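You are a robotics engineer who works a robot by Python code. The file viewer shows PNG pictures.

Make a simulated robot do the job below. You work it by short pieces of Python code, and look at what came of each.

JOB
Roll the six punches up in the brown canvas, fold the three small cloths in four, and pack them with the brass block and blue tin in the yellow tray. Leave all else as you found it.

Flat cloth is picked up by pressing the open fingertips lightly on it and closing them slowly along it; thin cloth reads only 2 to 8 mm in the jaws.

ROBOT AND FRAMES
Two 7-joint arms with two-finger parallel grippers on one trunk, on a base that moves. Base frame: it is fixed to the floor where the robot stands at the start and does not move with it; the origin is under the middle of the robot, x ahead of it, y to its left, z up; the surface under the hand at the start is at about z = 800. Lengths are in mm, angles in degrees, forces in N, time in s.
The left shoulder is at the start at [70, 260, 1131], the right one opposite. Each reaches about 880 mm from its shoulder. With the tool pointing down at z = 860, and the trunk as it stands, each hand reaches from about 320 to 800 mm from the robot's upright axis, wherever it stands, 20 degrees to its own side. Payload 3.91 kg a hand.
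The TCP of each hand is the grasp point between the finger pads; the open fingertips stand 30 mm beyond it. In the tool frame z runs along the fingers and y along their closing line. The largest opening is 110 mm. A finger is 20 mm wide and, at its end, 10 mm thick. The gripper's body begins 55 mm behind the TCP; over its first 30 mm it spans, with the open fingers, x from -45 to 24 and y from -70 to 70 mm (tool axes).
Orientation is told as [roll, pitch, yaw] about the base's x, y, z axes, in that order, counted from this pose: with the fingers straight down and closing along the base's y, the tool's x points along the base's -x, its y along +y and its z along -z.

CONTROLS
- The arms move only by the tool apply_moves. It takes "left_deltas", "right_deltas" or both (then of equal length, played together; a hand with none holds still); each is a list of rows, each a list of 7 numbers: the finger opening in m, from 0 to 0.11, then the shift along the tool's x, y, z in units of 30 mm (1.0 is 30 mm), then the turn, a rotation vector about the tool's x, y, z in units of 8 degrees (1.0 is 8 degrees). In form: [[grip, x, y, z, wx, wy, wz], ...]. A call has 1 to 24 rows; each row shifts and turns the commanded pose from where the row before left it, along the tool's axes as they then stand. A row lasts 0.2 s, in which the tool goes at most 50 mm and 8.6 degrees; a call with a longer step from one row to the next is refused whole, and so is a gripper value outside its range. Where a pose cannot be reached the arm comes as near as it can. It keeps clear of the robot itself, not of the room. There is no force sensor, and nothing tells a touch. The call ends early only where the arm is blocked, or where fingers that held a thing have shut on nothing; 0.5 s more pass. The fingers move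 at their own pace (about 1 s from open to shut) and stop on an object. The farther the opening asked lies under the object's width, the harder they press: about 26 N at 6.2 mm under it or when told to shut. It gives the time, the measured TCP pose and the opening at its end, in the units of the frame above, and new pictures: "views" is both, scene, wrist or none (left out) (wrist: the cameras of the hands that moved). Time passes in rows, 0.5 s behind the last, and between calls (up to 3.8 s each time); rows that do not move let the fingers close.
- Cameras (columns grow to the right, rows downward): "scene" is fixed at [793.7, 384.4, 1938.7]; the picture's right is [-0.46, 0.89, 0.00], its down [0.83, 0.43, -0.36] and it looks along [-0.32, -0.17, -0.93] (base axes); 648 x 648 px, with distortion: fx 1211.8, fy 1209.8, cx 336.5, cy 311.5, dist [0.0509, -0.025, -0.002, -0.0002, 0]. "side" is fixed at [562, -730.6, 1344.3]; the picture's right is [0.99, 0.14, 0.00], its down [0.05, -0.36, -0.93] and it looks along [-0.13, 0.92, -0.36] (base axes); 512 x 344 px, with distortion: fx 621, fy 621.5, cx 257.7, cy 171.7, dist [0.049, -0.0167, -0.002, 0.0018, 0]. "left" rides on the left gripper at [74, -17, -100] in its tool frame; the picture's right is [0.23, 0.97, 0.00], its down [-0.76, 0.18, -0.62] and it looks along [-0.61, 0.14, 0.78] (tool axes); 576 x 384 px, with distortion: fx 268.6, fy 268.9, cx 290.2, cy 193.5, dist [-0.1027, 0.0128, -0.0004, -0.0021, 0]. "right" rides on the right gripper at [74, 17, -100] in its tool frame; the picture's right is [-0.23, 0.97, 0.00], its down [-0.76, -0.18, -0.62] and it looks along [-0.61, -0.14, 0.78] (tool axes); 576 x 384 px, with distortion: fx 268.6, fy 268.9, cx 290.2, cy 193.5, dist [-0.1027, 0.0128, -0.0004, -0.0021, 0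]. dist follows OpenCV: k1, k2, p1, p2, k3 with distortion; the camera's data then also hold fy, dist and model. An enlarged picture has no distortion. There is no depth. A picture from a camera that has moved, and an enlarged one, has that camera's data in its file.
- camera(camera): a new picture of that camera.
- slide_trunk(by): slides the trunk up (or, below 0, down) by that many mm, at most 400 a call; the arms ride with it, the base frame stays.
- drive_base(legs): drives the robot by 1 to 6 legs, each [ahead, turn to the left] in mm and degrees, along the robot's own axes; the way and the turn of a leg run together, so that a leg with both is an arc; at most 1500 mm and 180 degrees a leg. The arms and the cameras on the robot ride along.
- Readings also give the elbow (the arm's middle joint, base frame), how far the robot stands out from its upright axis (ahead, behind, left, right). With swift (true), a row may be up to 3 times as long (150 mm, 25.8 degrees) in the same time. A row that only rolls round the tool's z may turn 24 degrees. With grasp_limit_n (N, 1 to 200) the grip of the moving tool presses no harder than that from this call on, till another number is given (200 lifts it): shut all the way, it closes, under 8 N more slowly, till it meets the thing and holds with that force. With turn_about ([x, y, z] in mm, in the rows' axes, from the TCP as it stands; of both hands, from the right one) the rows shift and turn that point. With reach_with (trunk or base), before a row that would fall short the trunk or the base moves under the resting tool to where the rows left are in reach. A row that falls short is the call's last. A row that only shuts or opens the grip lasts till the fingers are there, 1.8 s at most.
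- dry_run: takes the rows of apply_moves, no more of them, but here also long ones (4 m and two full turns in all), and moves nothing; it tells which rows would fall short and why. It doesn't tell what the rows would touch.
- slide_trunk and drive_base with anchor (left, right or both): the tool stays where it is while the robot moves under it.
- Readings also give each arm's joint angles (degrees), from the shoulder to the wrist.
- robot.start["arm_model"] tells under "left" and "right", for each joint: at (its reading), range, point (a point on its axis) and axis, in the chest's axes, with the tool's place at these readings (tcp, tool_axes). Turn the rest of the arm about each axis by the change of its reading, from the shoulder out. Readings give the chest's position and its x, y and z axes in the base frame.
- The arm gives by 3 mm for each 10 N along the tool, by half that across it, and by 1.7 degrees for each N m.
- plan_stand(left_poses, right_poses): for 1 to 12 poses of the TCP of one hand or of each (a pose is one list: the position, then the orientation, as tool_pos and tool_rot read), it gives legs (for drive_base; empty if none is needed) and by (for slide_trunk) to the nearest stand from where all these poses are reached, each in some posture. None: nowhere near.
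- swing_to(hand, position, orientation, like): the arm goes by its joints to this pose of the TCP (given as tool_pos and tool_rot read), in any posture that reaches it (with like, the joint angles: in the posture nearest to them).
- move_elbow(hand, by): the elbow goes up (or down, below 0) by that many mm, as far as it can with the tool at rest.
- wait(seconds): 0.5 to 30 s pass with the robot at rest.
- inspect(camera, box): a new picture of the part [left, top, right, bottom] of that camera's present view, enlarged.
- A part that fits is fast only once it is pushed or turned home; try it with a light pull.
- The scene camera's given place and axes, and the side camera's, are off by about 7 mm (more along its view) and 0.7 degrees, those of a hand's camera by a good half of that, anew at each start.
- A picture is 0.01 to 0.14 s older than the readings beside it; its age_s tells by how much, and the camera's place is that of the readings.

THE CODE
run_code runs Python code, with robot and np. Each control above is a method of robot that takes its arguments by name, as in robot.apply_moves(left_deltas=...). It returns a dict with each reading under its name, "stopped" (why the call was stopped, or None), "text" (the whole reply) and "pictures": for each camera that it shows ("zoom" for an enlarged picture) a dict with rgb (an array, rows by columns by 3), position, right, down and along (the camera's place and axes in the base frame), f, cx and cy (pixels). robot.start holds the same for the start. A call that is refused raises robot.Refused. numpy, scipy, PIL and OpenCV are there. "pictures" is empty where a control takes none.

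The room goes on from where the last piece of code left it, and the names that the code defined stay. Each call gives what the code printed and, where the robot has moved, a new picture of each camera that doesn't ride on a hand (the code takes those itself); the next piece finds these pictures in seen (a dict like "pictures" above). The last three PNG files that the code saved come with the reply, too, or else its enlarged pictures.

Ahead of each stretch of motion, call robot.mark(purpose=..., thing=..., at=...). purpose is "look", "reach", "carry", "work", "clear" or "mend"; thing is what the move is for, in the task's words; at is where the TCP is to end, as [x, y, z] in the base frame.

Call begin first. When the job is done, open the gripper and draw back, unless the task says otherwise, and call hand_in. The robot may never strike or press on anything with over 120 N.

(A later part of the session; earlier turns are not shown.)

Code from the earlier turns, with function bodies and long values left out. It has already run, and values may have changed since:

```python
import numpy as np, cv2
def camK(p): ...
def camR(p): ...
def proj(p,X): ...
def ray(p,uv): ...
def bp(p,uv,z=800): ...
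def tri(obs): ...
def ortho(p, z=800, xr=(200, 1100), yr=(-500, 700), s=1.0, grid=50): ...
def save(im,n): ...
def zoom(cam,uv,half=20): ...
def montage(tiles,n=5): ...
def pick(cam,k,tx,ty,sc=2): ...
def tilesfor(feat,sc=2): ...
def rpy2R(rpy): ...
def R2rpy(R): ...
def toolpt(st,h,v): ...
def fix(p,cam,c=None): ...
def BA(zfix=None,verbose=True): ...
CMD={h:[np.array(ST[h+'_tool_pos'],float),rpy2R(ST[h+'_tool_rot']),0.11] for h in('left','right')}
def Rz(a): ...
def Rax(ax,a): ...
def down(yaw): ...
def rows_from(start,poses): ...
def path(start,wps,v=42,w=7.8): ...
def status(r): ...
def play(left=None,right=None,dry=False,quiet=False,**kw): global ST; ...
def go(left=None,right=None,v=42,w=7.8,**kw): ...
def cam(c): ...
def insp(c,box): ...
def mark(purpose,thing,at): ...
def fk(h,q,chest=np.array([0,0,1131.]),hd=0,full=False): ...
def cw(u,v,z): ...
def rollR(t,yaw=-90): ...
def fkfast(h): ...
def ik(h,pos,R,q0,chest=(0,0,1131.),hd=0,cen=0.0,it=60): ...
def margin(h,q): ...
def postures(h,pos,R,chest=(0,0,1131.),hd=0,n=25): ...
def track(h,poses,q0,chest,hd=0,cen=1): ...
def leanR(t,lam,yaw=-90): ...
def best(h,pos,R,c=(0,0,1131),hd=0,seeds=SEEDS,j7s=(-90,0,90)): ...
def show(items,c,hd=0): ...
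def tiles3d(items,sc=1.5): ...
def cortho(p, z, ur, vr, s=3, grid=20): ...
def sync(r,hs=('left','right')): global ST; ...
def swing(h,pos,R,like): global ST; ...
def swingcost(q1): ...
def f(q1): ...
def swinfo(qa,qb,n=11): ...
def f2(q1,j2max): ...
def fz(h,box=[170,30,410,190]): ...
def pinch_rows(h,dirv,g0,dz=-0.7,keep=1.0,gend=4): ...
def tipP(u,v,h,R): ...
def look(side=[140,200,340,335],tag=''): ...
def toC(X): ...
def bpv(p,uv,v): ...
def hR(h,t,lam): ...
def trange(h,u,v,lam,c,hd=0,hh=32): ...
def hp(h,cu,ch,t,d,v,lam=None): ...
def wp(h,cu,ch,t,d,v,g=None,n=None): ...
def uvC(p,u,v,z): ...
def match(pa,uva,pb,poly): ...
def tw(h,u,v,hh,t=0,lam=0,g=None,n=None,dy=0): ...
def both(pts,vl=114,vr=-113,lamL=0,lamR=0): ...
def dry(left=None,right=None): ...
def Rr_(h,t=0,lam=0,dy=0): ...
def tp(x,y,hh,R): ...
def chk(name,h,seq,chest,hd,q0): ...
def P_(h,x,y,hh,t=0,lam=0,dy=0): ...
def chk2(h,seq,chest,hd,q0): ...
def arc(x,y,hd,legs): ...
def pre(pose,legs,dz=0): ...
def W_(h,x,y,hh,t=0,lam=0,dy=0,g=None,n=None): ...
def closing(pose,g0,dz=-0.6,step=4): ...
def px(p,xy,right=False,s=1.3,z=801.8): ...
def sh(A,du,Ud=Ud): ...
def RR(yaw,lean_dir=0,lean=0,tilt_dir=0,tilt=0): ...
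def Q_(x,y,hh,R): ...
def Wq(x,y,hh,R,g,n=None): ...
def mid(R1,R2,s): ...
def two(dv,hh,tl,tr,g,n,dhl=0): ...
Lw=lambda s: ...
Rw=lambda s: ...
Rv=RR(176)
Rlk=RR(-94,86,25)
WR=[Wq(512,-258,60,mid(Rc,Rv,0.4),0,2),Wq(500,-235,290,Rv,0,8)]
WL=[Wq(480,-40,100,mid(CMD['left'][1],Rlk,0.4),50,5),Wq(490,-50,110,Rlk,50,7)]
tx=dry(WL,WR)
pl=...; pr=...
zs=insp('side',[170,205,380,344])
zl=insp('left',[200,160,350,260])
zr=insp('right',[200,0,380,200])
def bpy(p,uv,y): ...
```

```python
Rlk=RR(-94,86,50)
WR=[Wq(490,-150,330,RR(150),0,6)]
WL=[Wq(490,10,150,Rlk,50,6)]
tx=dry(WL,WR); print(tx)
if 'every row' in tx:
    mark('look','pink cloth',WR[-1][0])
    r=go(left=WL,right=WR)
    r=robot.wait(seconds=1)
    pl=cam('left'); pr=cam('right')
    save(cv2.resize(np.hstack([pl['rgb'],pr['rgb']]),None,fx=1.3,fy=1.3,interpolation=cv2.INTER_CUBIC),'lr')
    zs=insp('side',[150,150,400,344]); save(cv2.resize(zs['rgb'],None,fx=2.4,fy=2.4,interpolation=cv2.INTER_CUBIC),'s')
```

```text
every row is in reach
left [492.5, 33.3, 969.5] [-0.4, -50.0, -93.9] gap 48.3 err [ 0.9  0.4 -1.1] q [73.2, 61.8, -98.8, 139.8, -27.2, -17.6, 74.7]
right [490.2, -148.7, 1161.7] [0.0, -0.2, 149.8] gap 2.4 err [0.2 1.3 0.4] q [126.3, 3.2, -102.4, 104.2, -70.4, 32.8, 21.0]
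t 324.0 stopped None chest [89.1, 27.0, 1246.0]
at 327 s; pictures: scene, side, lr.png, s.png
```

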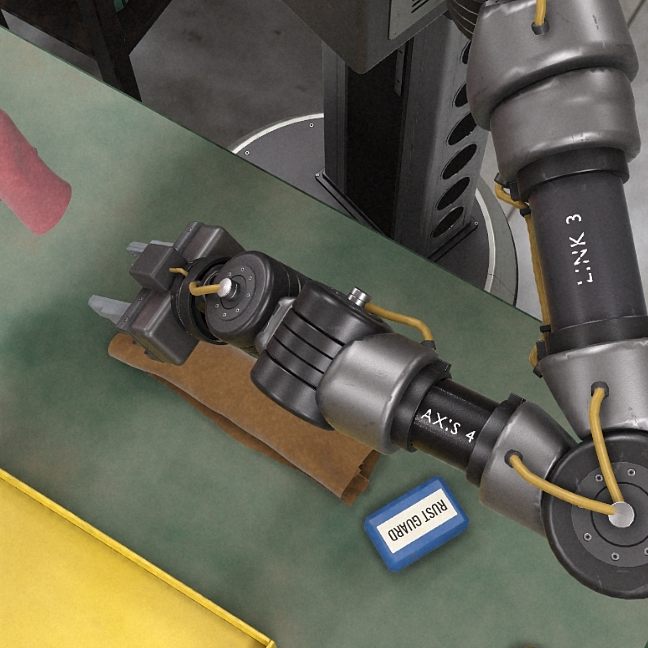

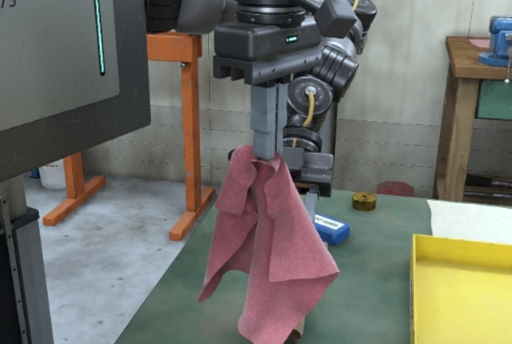

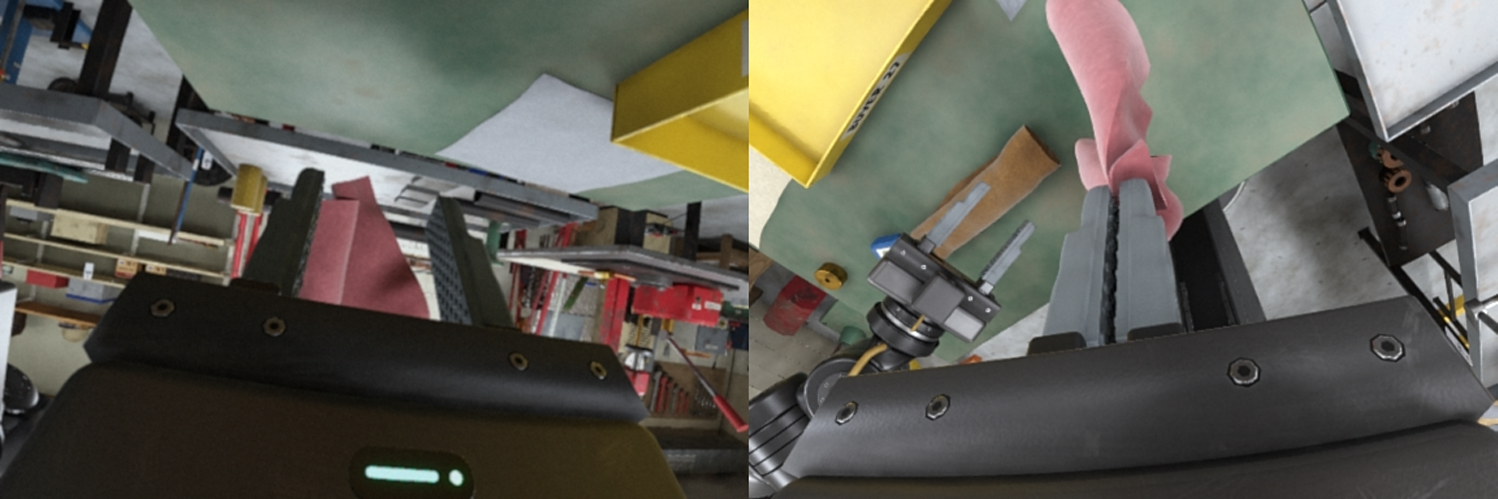

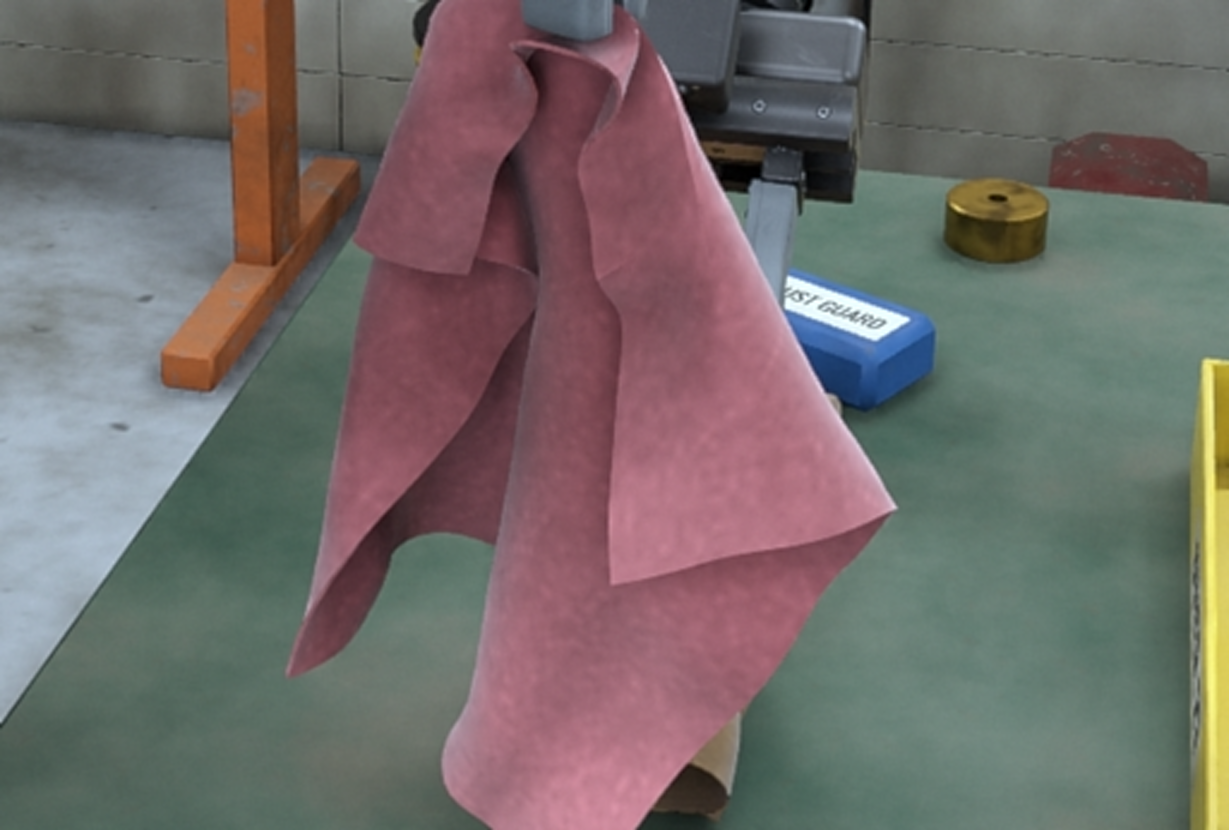

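```python
Rt=RR(225)
WR=[Wq(545,-185,270,RR(200),0,6),Wq(562,-195,238,Rt,0,4),Wq(535,-200,195,Rt,0,3),Wq(470,-210,130,Rt,0,4),Wq(400,-222,65,Rt,0,4),Wq(352,-230,22,Rt,0,3)]
WL=[Wq(510,0,130,RR(-110,86,30),50,6),Wq(530,-10,100,RR(-140,86,10),50,8)]
tx=dry(WL,WR); print(tx)
if 'every row' in tx:
    mark('mend','pink cloth',WR[-1][0])
    r=go(left=WL,right=WR)
    pl=cam('left'); pr=cam('right')
    save(cv2.resize(np.hstack([pl['rgb'],pr['rgb']]),None,fx=1.3,fy=1.3,interpolation=cv2.INTER_CUBIC),'lr')
    save(np.hstack([ortho(pl,803,(300,640),(-340,-60),s=2.5,grid=20),ortho(pr,803,(300,640),(-340,-60),s=2.5,grid=20)]),'o')
```

```text
every row is in reach
left [530.7, -5.3, 929.8] [7.0, -7.1, -140.3] gap 48.3 err [ 0.3 -0.5 -1. ] q [94.4, 26.5, -109.2, 124.0, -64.1, -9.9, 66.6]
right [351.5, -230.1, 853.3] [0.0, 0.1, -135.1] gap 2.4 err [-0.5 -0.1  0. ] q [92.4, 11.3, -127.5, 128.6, -58.1, -20.2, -46.1]
t 334.2 stopped None chest [88.9, 25.9, 1245.4]
at 334 s; pictures: scene, side, lr.png, o.png
```

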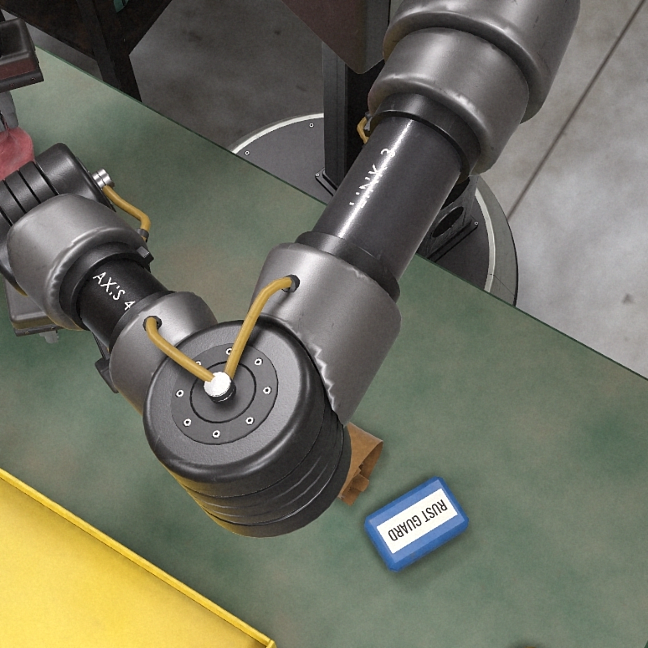

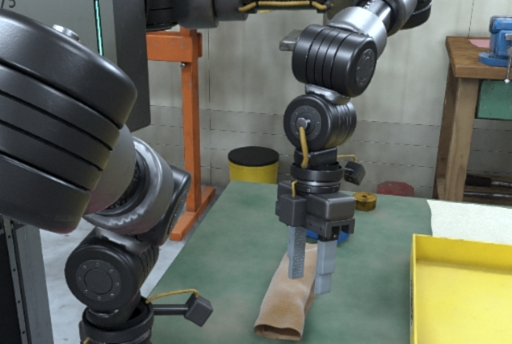

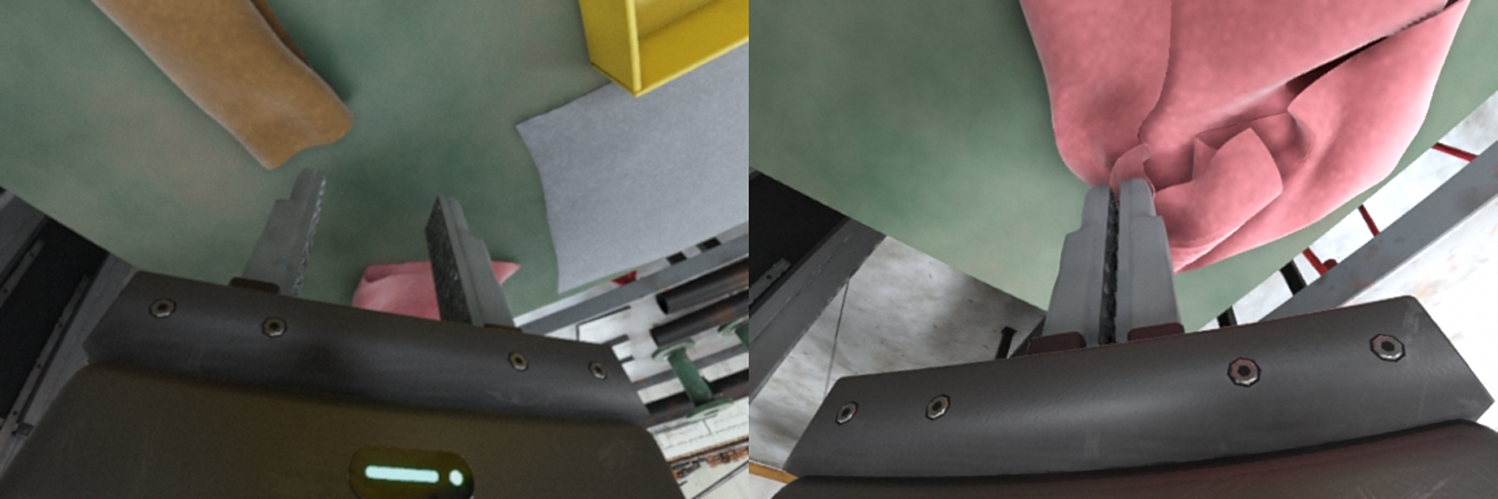

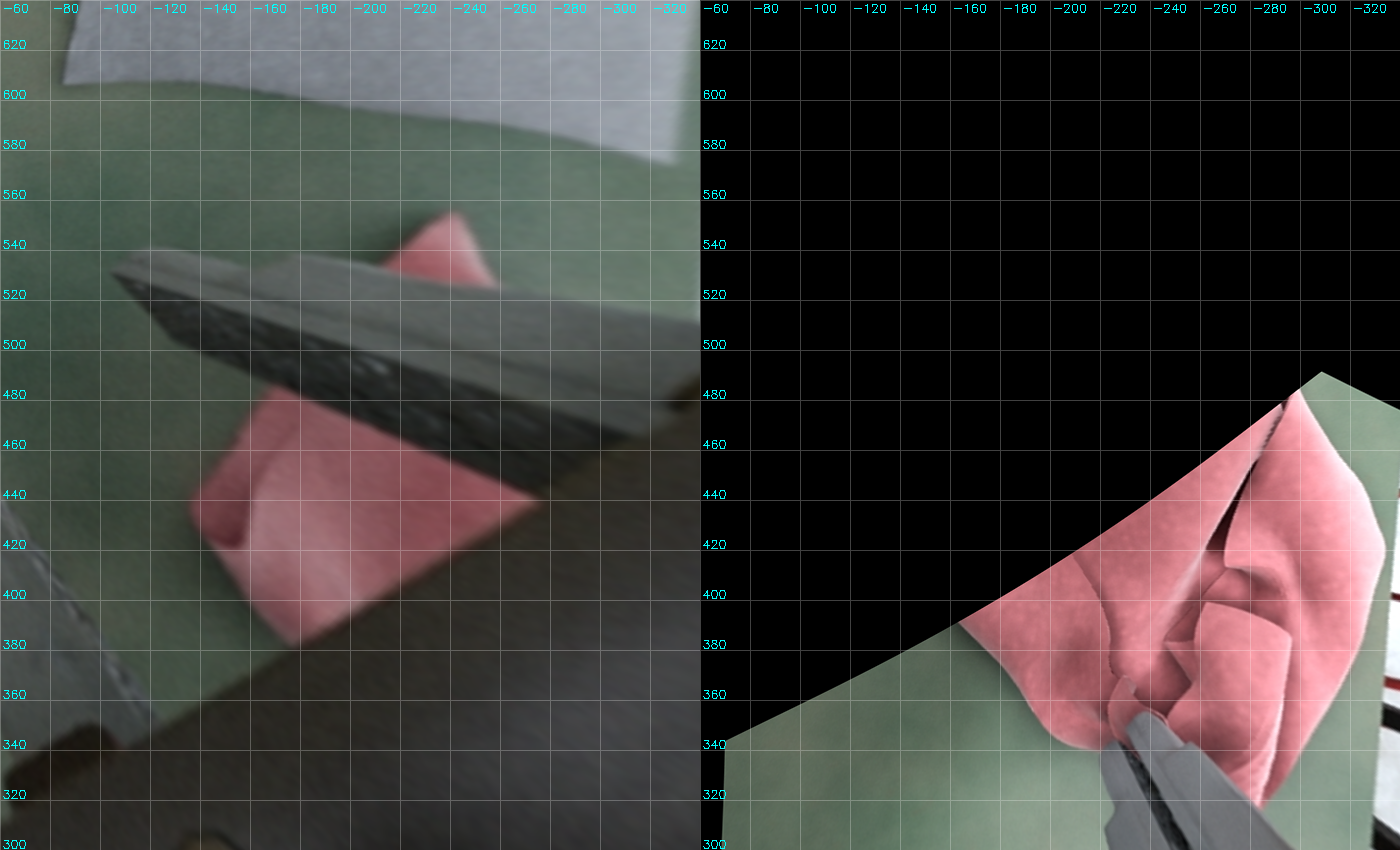

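```python
WR=[Wq(350,-230,22,Rt,34,2),Wq(355,-238,60,RR(215),40,2),Wq(470,-300,110,RR(176),44,5)]
WL=[Wq(545,-105,100,RR(176),44,7)]
tx=dry(WL,WR); print(tx)
if 'every row' in tx:
    mark('mend','pink cloth',WR[-1][0])
    r=go(left=WL,right=WR)
    pl=cam('left'); pr=cam('right')
    save(cv2.resize(np.hstack([pl['rgb'],pr['rgb']]),None,fx=1.3,fy=1.3,interpolation=cv2.INTER_CUBIC),'lr')
    save(np.hstack([ortho(pl,803,(300,640),(-360,-80),s=2.5,grid=20),ortho(pr,803,(300,640),(-360,-80),s=2.5,grid=20)]),'o')
```

```text
every row is in reach
left [545.2, -105.5, 930.5] [0.0, -0.1, 175.8] gap 45.6 err [ 0.2 -0.5 -0.8] q [97.2, 5.2, -111.5, 100.2, -68.3, 3.6, 21.9]
right [469.8, -299.3, 941.1] [0.1, -0.1, 175.8] gap 43.2 err [-0.2  0.7 -0.2] q [104.6, 19.3, -121.8, 111.2, -60.4, 3.6, -18.7]
t 336.6 stopped None chest [89.1, 26.1, 1245.3]
at 337 s; pictures: scene, side, lr.png, o.png
```

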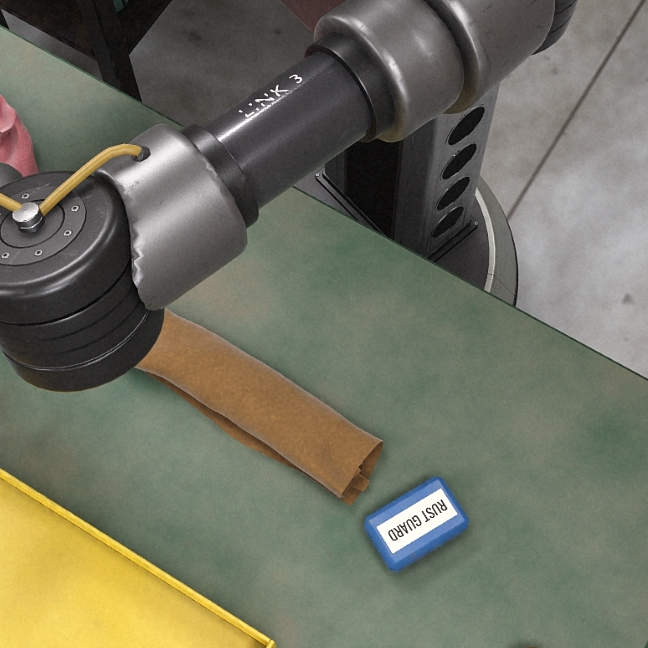

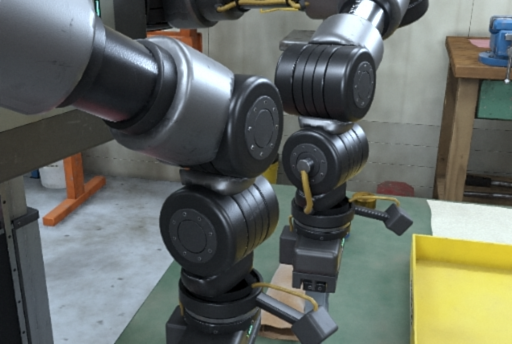

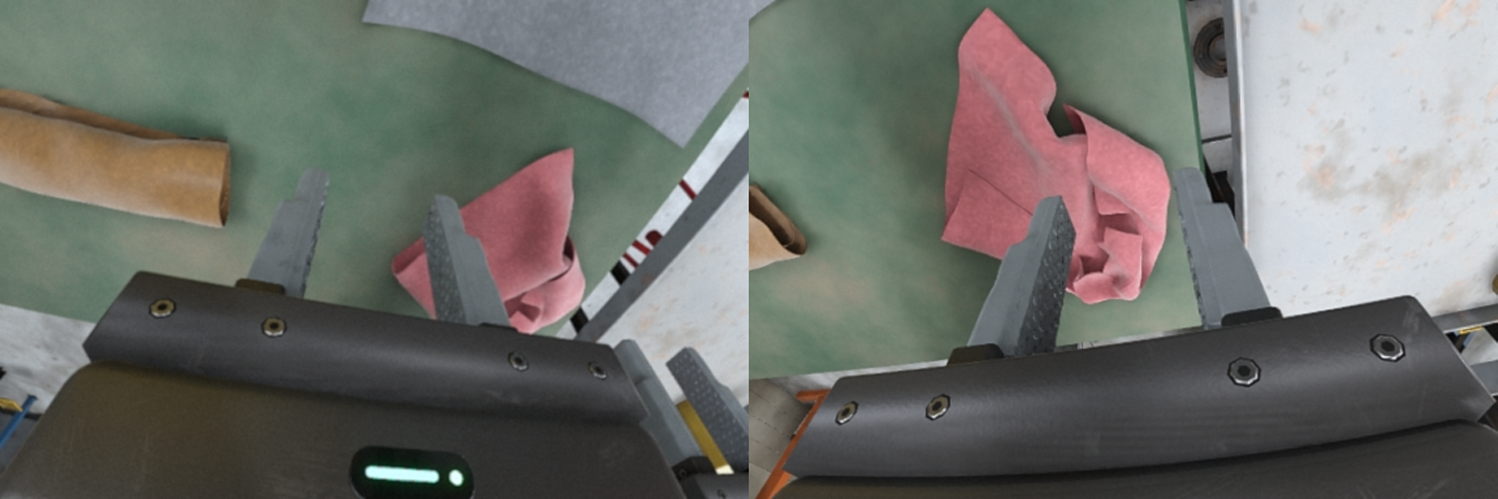

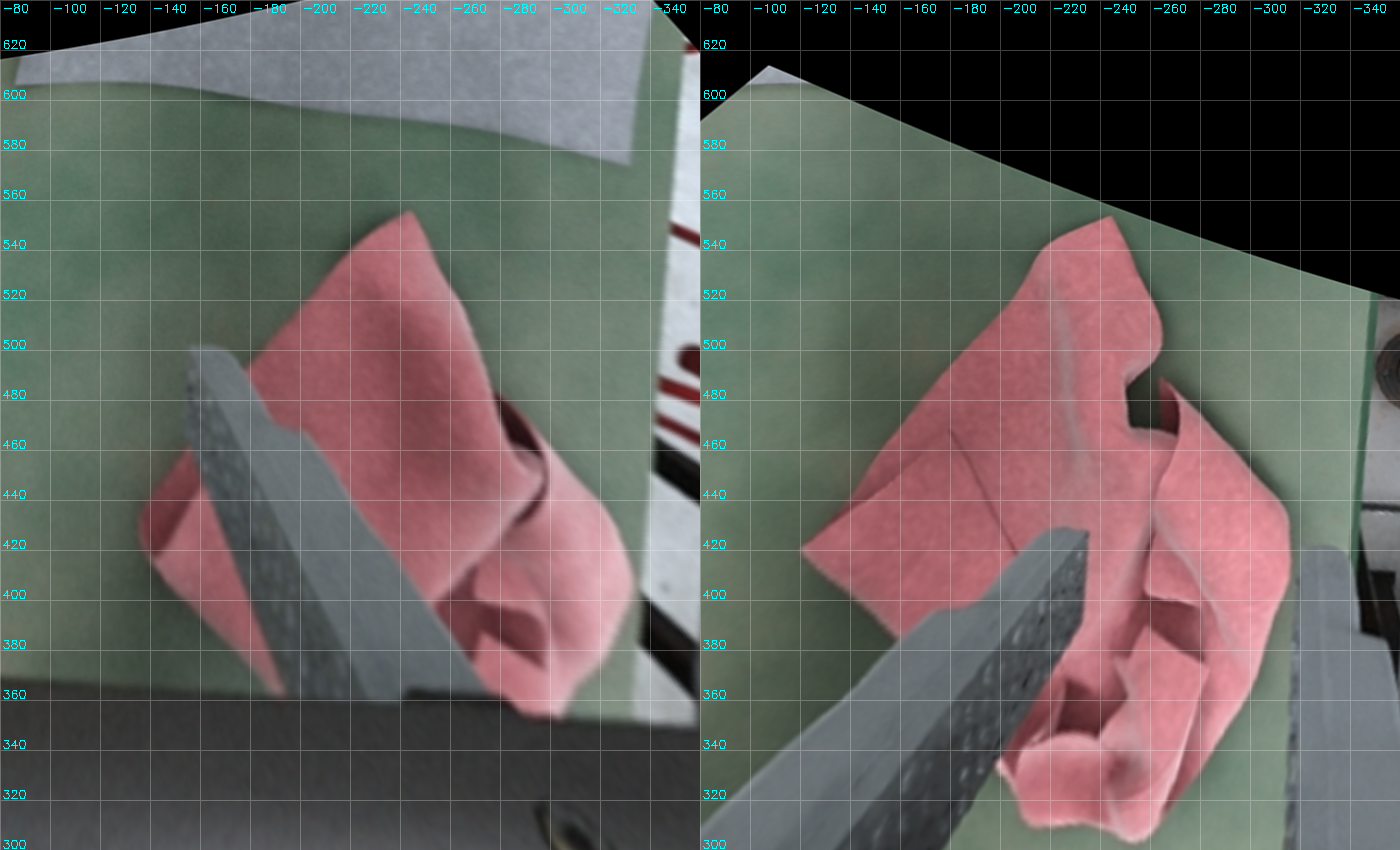

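```python
Rk=RR(118,118,8)
K3=np.array([523,-249.5])
WL=[Wq(535,-190,60,mid(CMD['left'][1],Rk,0.65),43,6),Wq(*K3,14,Rk,43,4),Wq(*K3,0.0,Rk,43,2)]
WR=[Wq(365,-335,110,RR(176,-130,8),50,5)]
tx=dry(WL,WR); print(tx)
if 'every row' in tx:
    mark('mend','pink cloth',WL[-1][0])
    r=go(left=WL[:2],right=WR)
    pl=cam('left'); pr=cam('right')
    save(cv2.resize(np.hstack([pl['rgb'],pr['rgb']]),None,fx=1.3,fy=1.3,interpolation=cv2.INTER_CUBIC),'lr')
    save(ortho(pl,802,(420,600),(-330,-150),s=4,grid=20),'o')
```

```text
every row is in reach
left [521.1, -246.2, 843.7] [0.2, 7.8, 117.7] gap 42.5 err [ 0.1 -0.4 -1.3] q [88.2, -15.5, -121.0, 71.9, -55.1, 1.6, -40.2]
right [362.0, -337.0, 940.7] [-6.3, 4.8, 175.9] gap 49.0 err [-0.3  1.2 -0.3] q [105.6, 38.9, -125.0, 134.4, -55.9, -10.6, -19.4]
t 339.1 stopped None chest [89.1, 26.2, 1245.8]
at 339 s; pictures: scene, side, lr.png, o.png
```

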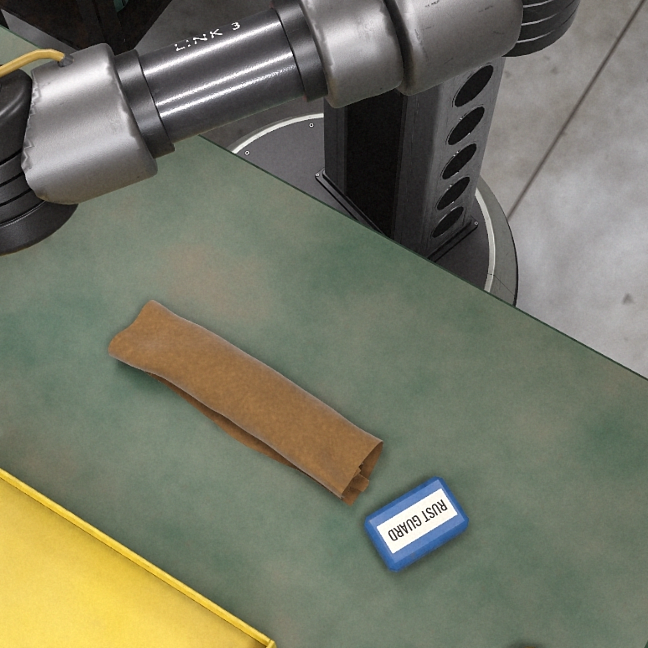

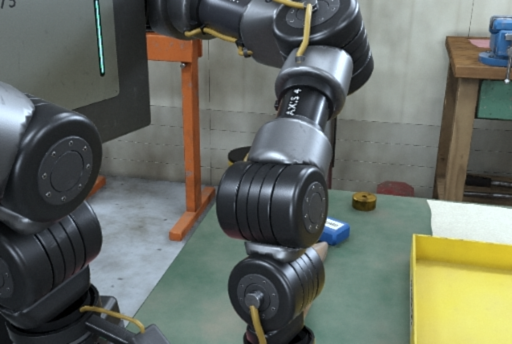

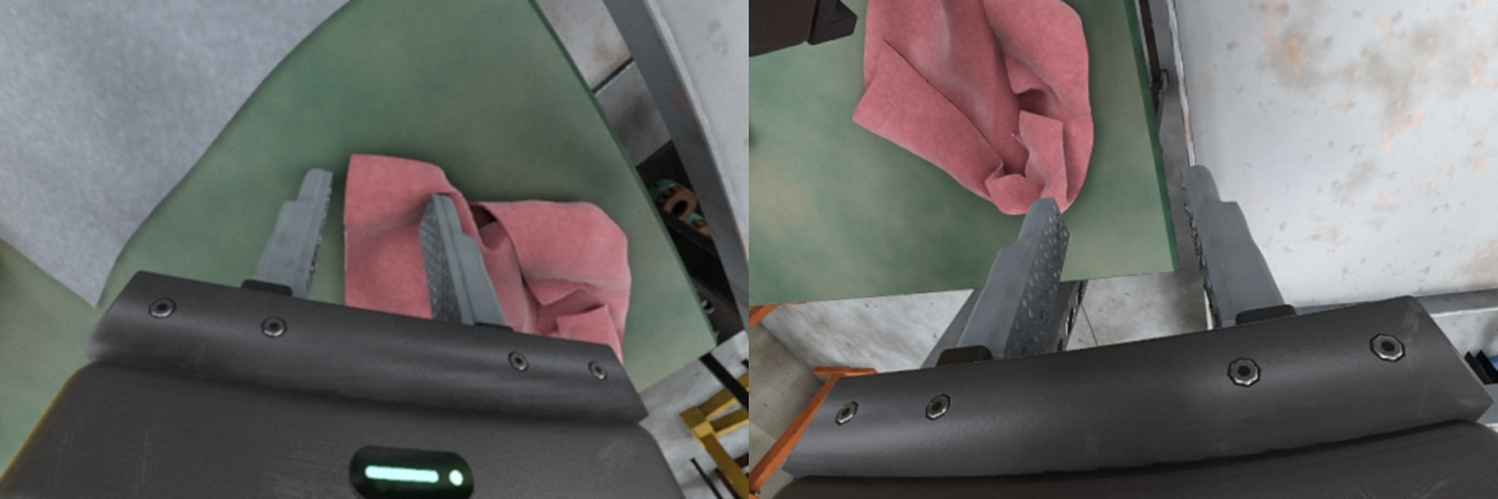

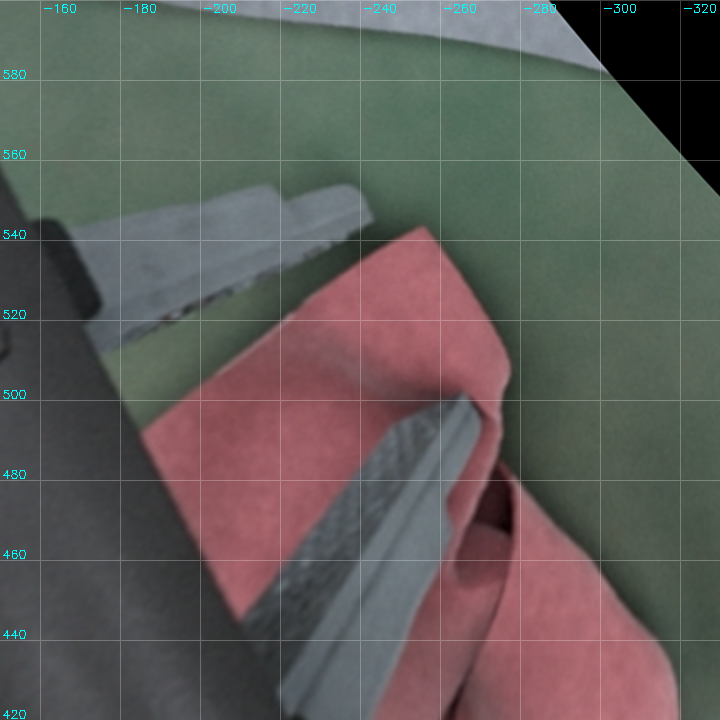

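```python
K3=np.array([515,-258.5])
WL=[Wq(*K3,8,Rk,43,2),Wq(*K3,0.0,Rk,43,2)]
tx=dry(WL,None); print(tx)
if 'every row' in tx:
    L=path(CMD['left'],WL); L+=closing(L[-1],43)
    mark('mend','pink cloth',L[-1][0])
    r=play(L,None)
    if 1.5<r['left_finger_gap']:
        r=go(left=[Wq(516,-252,22,Rk,0,2),Wq(520,-170,70,mid(Rk,RR(176),0.5),0,4),Wq(515,-115,75,RR(176),0,4)])
    pl=cam('left'); pr=cam('right')
    save(cv2.resize(np.hstack([pl['rgb'],pr['rgb']]),None,fx=1.3,fy=1.3,interpolation=cv2.INTER_CUBIC),'lr')
    save(np.hstack([ortho(pl,803,(300,640),(-360,-80),s=2.5,grid=20),ortho(pr,803,(300,640),(-360,-80),s=2.5,grid=20)]),'o')
```

```text
every row is in reach
left [511.0, -256.6, 833.2] [0.6, 7.9, 117.9] gap 3.7 err [-2.  -1.8  2.8] q [84.1, -16.3, -117.1, 67.7, -58.4, -1.2, -43.8]
right [361.1, -336.7, 941.2] [-6.3, 4.9, 175.9] gap 49.0 err [-1.2  1.5  0.2] q [105.4, 38.9, -125.0, 134.3, -55.8, -10.8, -19.5]
t 347.5 stopped None chest [87.8, 26.7, 1246.8]
left [515.3, -115.9, 905.7] [0.1, 0.0, 175.7] gap 2.0 err [ 0.3 -0.9 -0.6] q [91.7, 2.7, -109.0, 100.4, -71.0, -1.6, 24.7]
right [361.9, -337.1, 940.8] [-6.3, 4.9, 175.9] gap 49.0 err [-0.4  1.1 -0.2] q [105.3, 38.8, -125.2, 134.2, -55.7, -10.9, -19.6]
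t 350.1 stopped None chest [88.8, 26.1, 1247.8]
at 350 s; pictures: scene, side, lr.png, o.png
```

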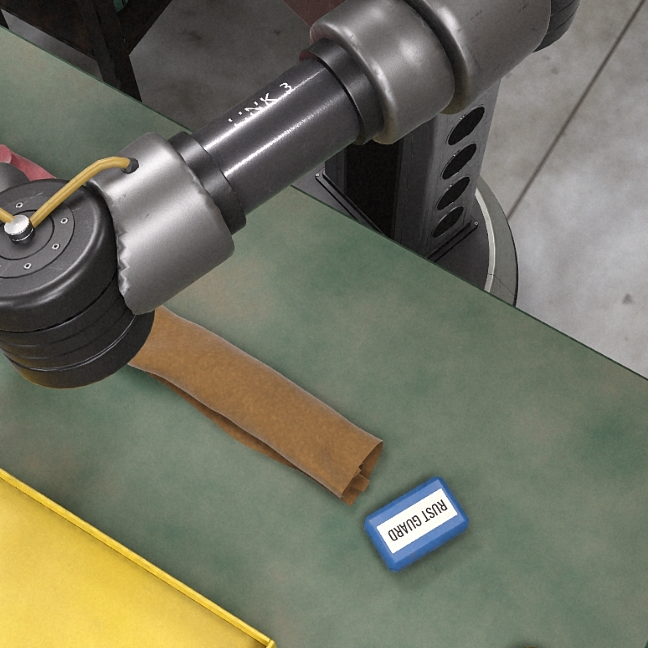

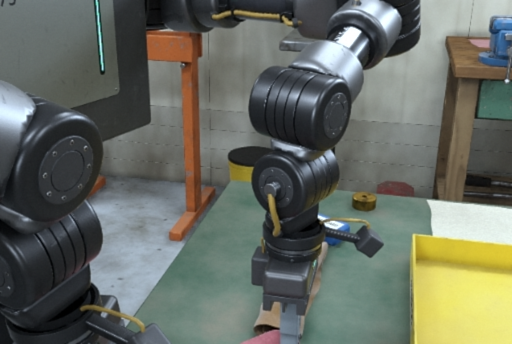

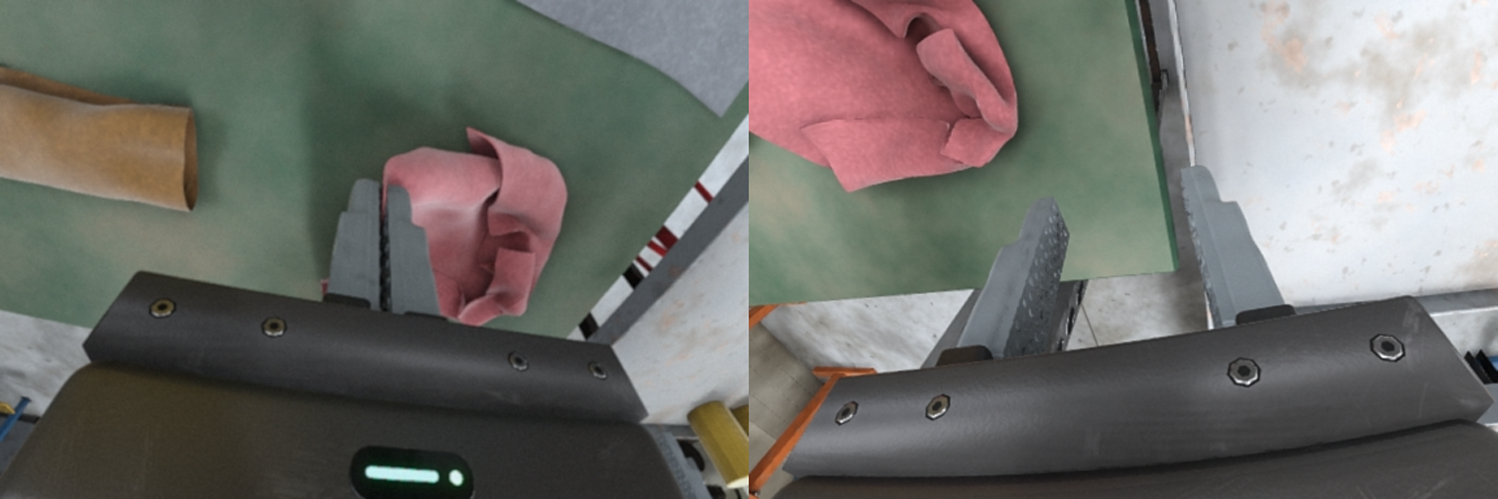

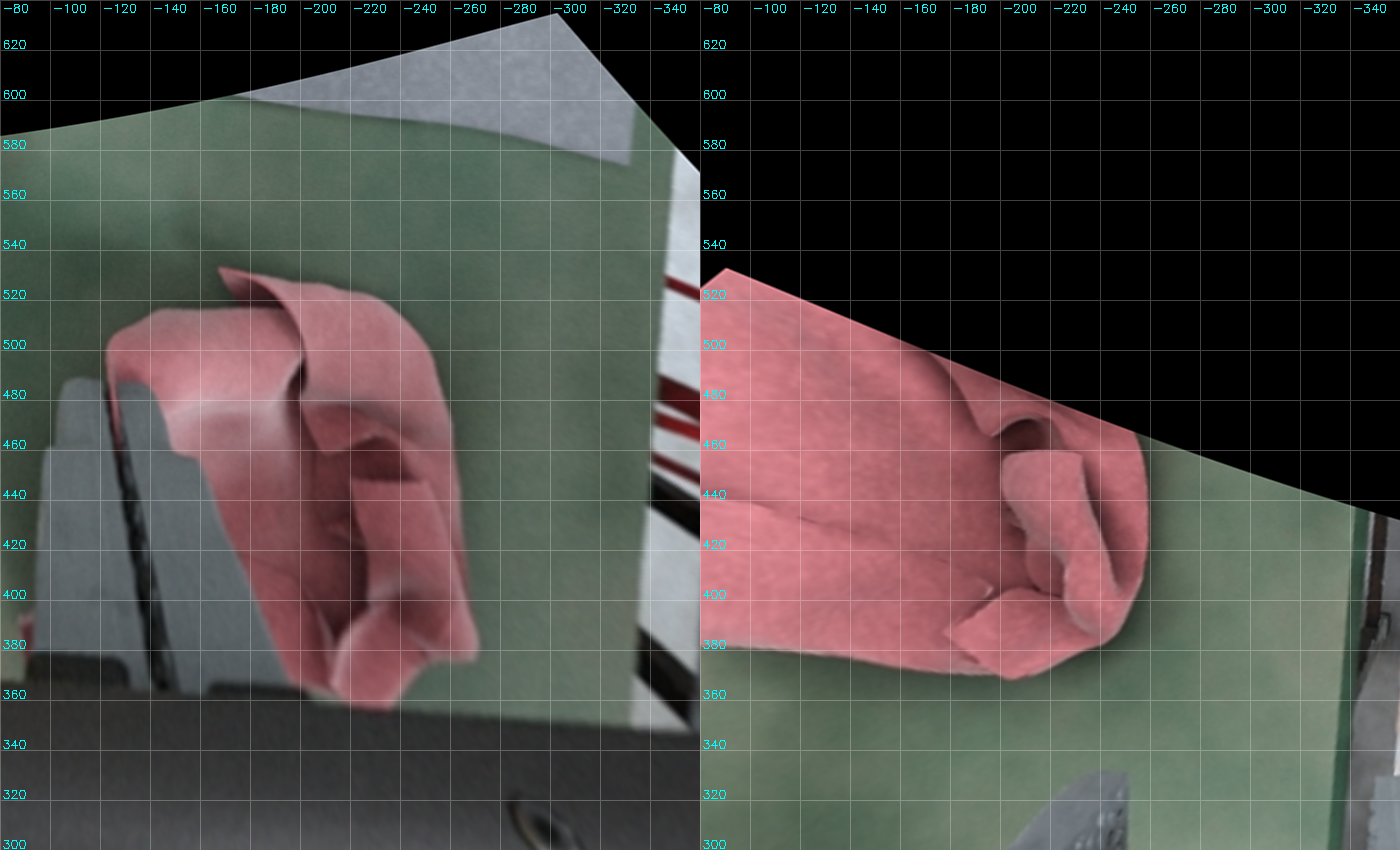

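```python
RlA=RR(176,86,28); RrA=RR(80,-100,12)
WL=[Wq(505,-112,82,RlA,0,4)]
WR=[Wq(470,-290,85,mid(CMD['right'][1],RrA,0.55),40,7),Wq(528,-200,40,RrA,36,6)]
tx=dry(WL,WR); print(tx)
if 'every row' in tx:
    mark('mend','pink cloth',WR[-1][0])
    r=go(left=WL,right=WR)
    pl=cam('left'); pr=cam('right')
    save(cv2.resize(np.hstack([pl['rgb'],pr['rgb']]),None,fx=1.3,fy=1.3,interpolation=cv2.INTER_CUBIC),'lr')
    zl=insp('left',[260,80,460,230]); zr=insp('right',[200,90,400,240])
    save(cv2.resize(np.hstack([zl['rgb'],zr['rgb']]),None,fx=1.4,fy=1.4,interpolation=cv2.INTER_CUBIC),'f')
```

```text
every row is in reach
left [506.5, -98.4, 908.9] [28.0, -0.1, 176.0] gap 2.0 err [ 0.5 -0.4 -0.9] q [82.7, 24.2, -103.9, 119.0, -50.2, -22.5, 13.1]
right [527.3, -205.1, 870.5] [0.0, -12.1, 79.7] gap 37.1 err [ 0.4  1.  -0.1] q [87.4, 12.7, -111.5, 93.7, -56.8, 0.4, 68.8]
t 353.2 stopped None chest [89.1, 26.6, 1249.2]
at 353 s; pictures: scene, side, lr.png, f.png
```

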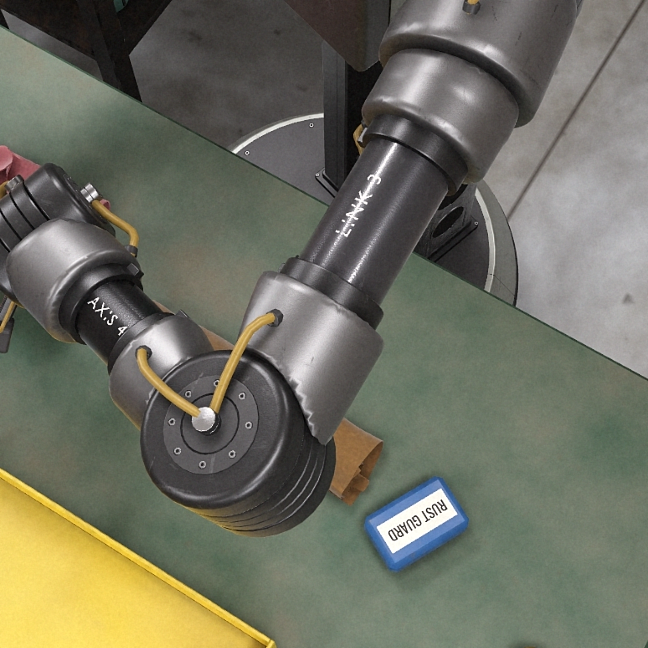

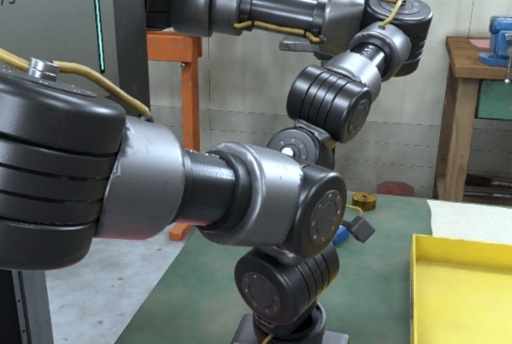

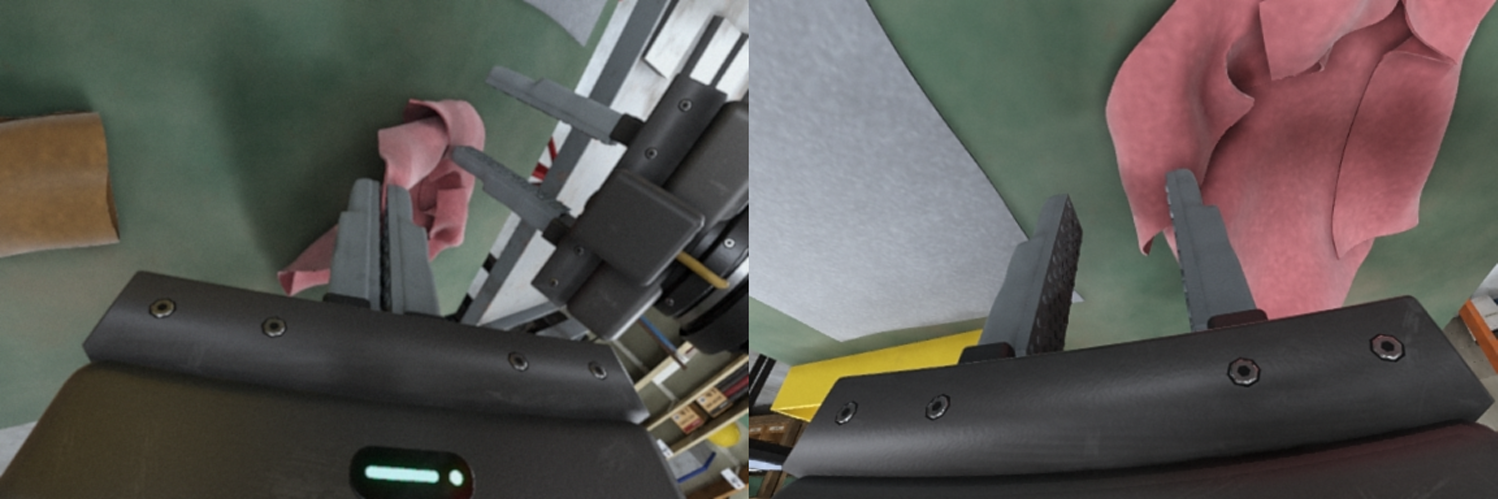

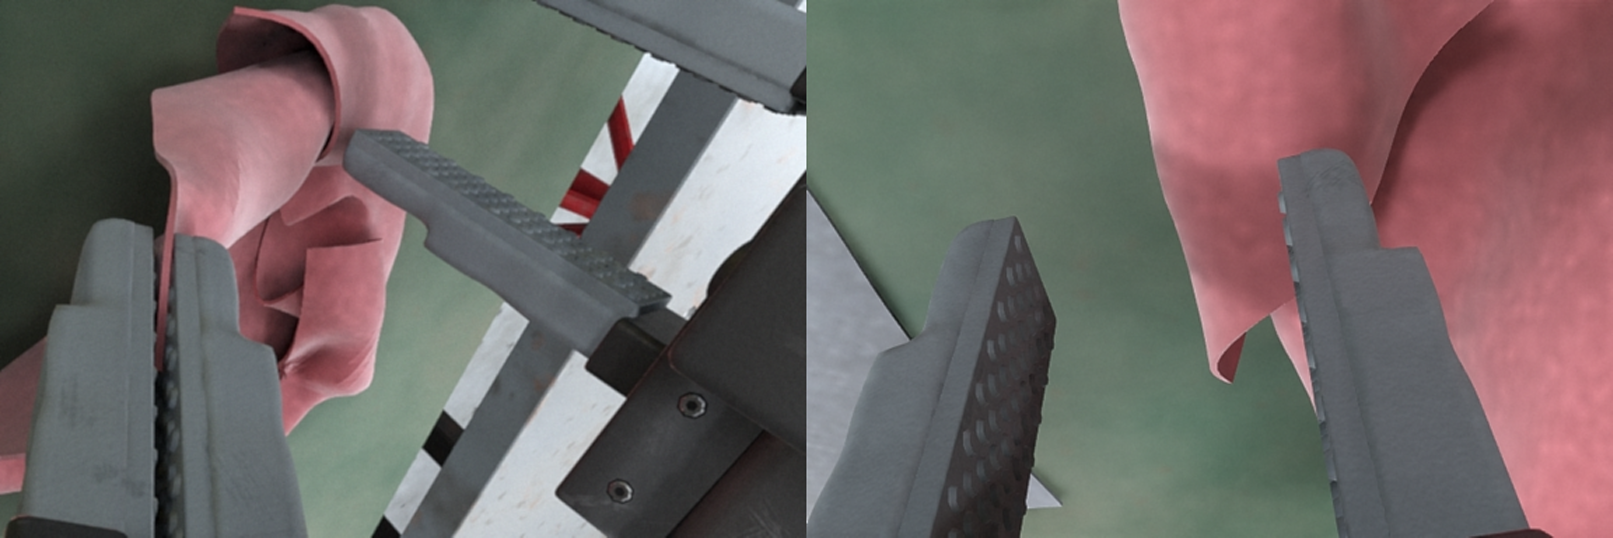

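```python
f=1.4
T=tri([(zl,(237/f,8/f)),(zr,((1230-806)/f,382/f))]); print('tip',T)
T2=tri([(zl,(237/f,8/f)),(zr,((1213-806)/f,370/f))]); print('tip alt',T2)
for nm,uv in (('wall foot',(219,60)),('main edge',(153,95)),('main edge2',(220,72))):
    print(nm,bp(zl,(uv[0]/f,uv[1]/f),802).round(),bp(zl,(uv[0]/f,uv[1]/f),815).round())
for nm,uv in (('outer',(1190,270)),('outer2',(1150,130)),('main',(1272,315)),('main2',(1310,410))):
    print(nm,bp(zr,((uv[0]-806)/f,uv[1]/f),802).round(),bp(zr,((uv[0]-806)/f,uv[1]/f),815).round())
save(np.hstack([ortho(pl,812,(460,570),(-250,-110),s=5,grid=10),ortho(pr,812,(460,570),(-250,-110),s=5,grid=10)]),'o')
zl2=insp('left',[300,60,390,130]); zr2=insp('right',[270,150,340,220])
save(cv2.resize(zl2['rgb'],None,fx=1.6,fy=1.6,interpolation=cv2.INTER_CUBIC),'f')
```

```text
tip (array([ 533.23034755, -152.59197333,  833.5998512 ]), [np.float64(0.5), np.float64(0.5)])
tip alt (array([ 534.12570465, -154.49051382,  831.64420285]), [np.float64(1.1), np.float64(1.1)])
wall foot [ 510. -173.  802.] [ 515. -164.  815.]
main edge [ 502. -156.  802.] [ 507. -148.  815.]
main edge2 [ 507. -175.  802.] [ 513. -165.  815.]
outer [ 538. -154.  802.] [ 534. -166.  815.]
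outer2 [ 531. -191.  802.] [ 528. -200.  815.]
main [ 527. -133.  802.] [ 524. -147.  815.]
main2 [530. -94. 802.] [ 526. -112.  815.]
at 353 s; pictures: o.png, f.png
```

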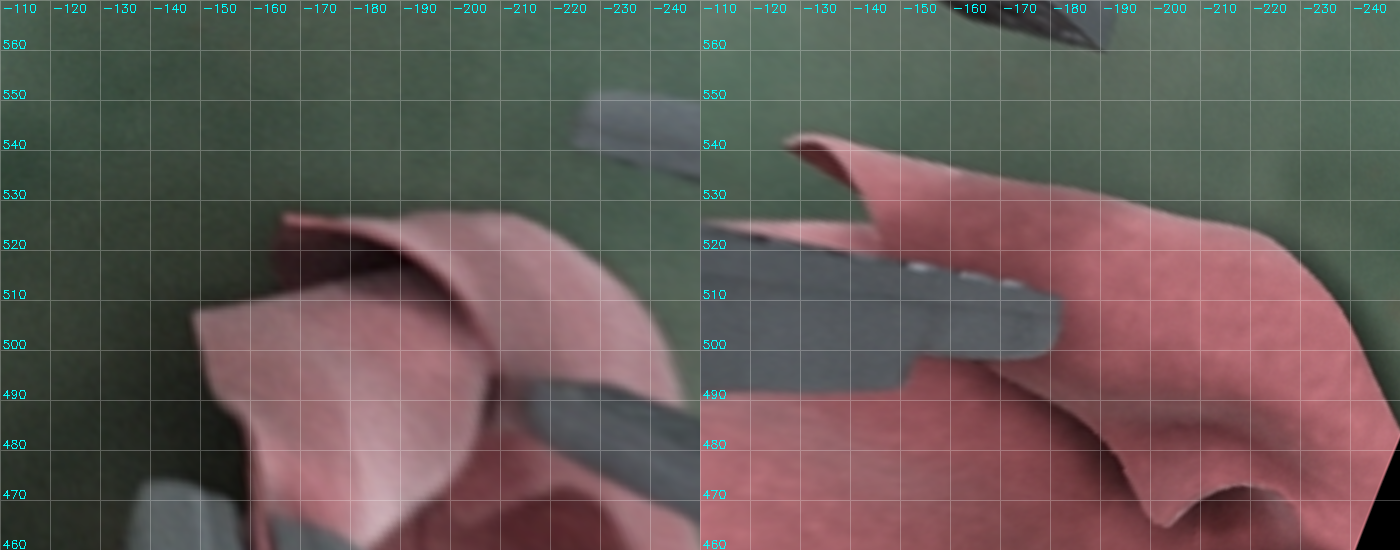

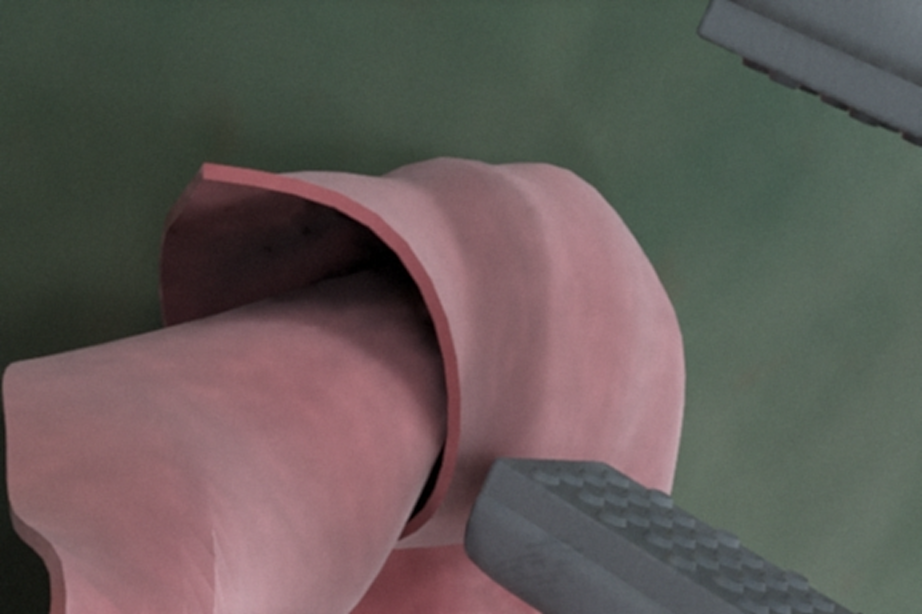

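```python
RrB=RR(84,-96,12)
WR=[Wq(541,-168,42,RrB,32,3),Wq(541,-165,7,RrB,32,3)]
tx=dry(None,WR); print(tx)
if 'every row' in tx:
    mark('mend','pink cloth',WR[-1][0])
    r=go(right=WR)
    zl=insp('left',[260,60,460,210]); zr=insp('right',[200,90,400,240])
    save(cv2.resize(np.hstack([zl['rgb'],zr['rgb']]),None,fx=1.4,fy=1.4,interpolation=cv2.INTER_CUBIC),'f')
```

```text
every row is in reach
left [506.5, -98.6, 908.8] [28.0, -0.1, 176.0] gap 2.0 err [ 0.5 -0.6 -1. ] q [82.9, 24.2, -103.8, 119.1, -50.3, -22.4, 13.3]
right [539.9, -170.5, 837.5] [0.1, -12.1, 83.8] gap 33.0 err [-0.4  0.7 -0.1] q [84.4, 6.0, -113.9, 86.1, -54.4, 1.3, 64.4]
t 355.0 stopped None chest [89.1, 26.3, 1247.6]
at 355 s; pictures: scene, side, f.png
```

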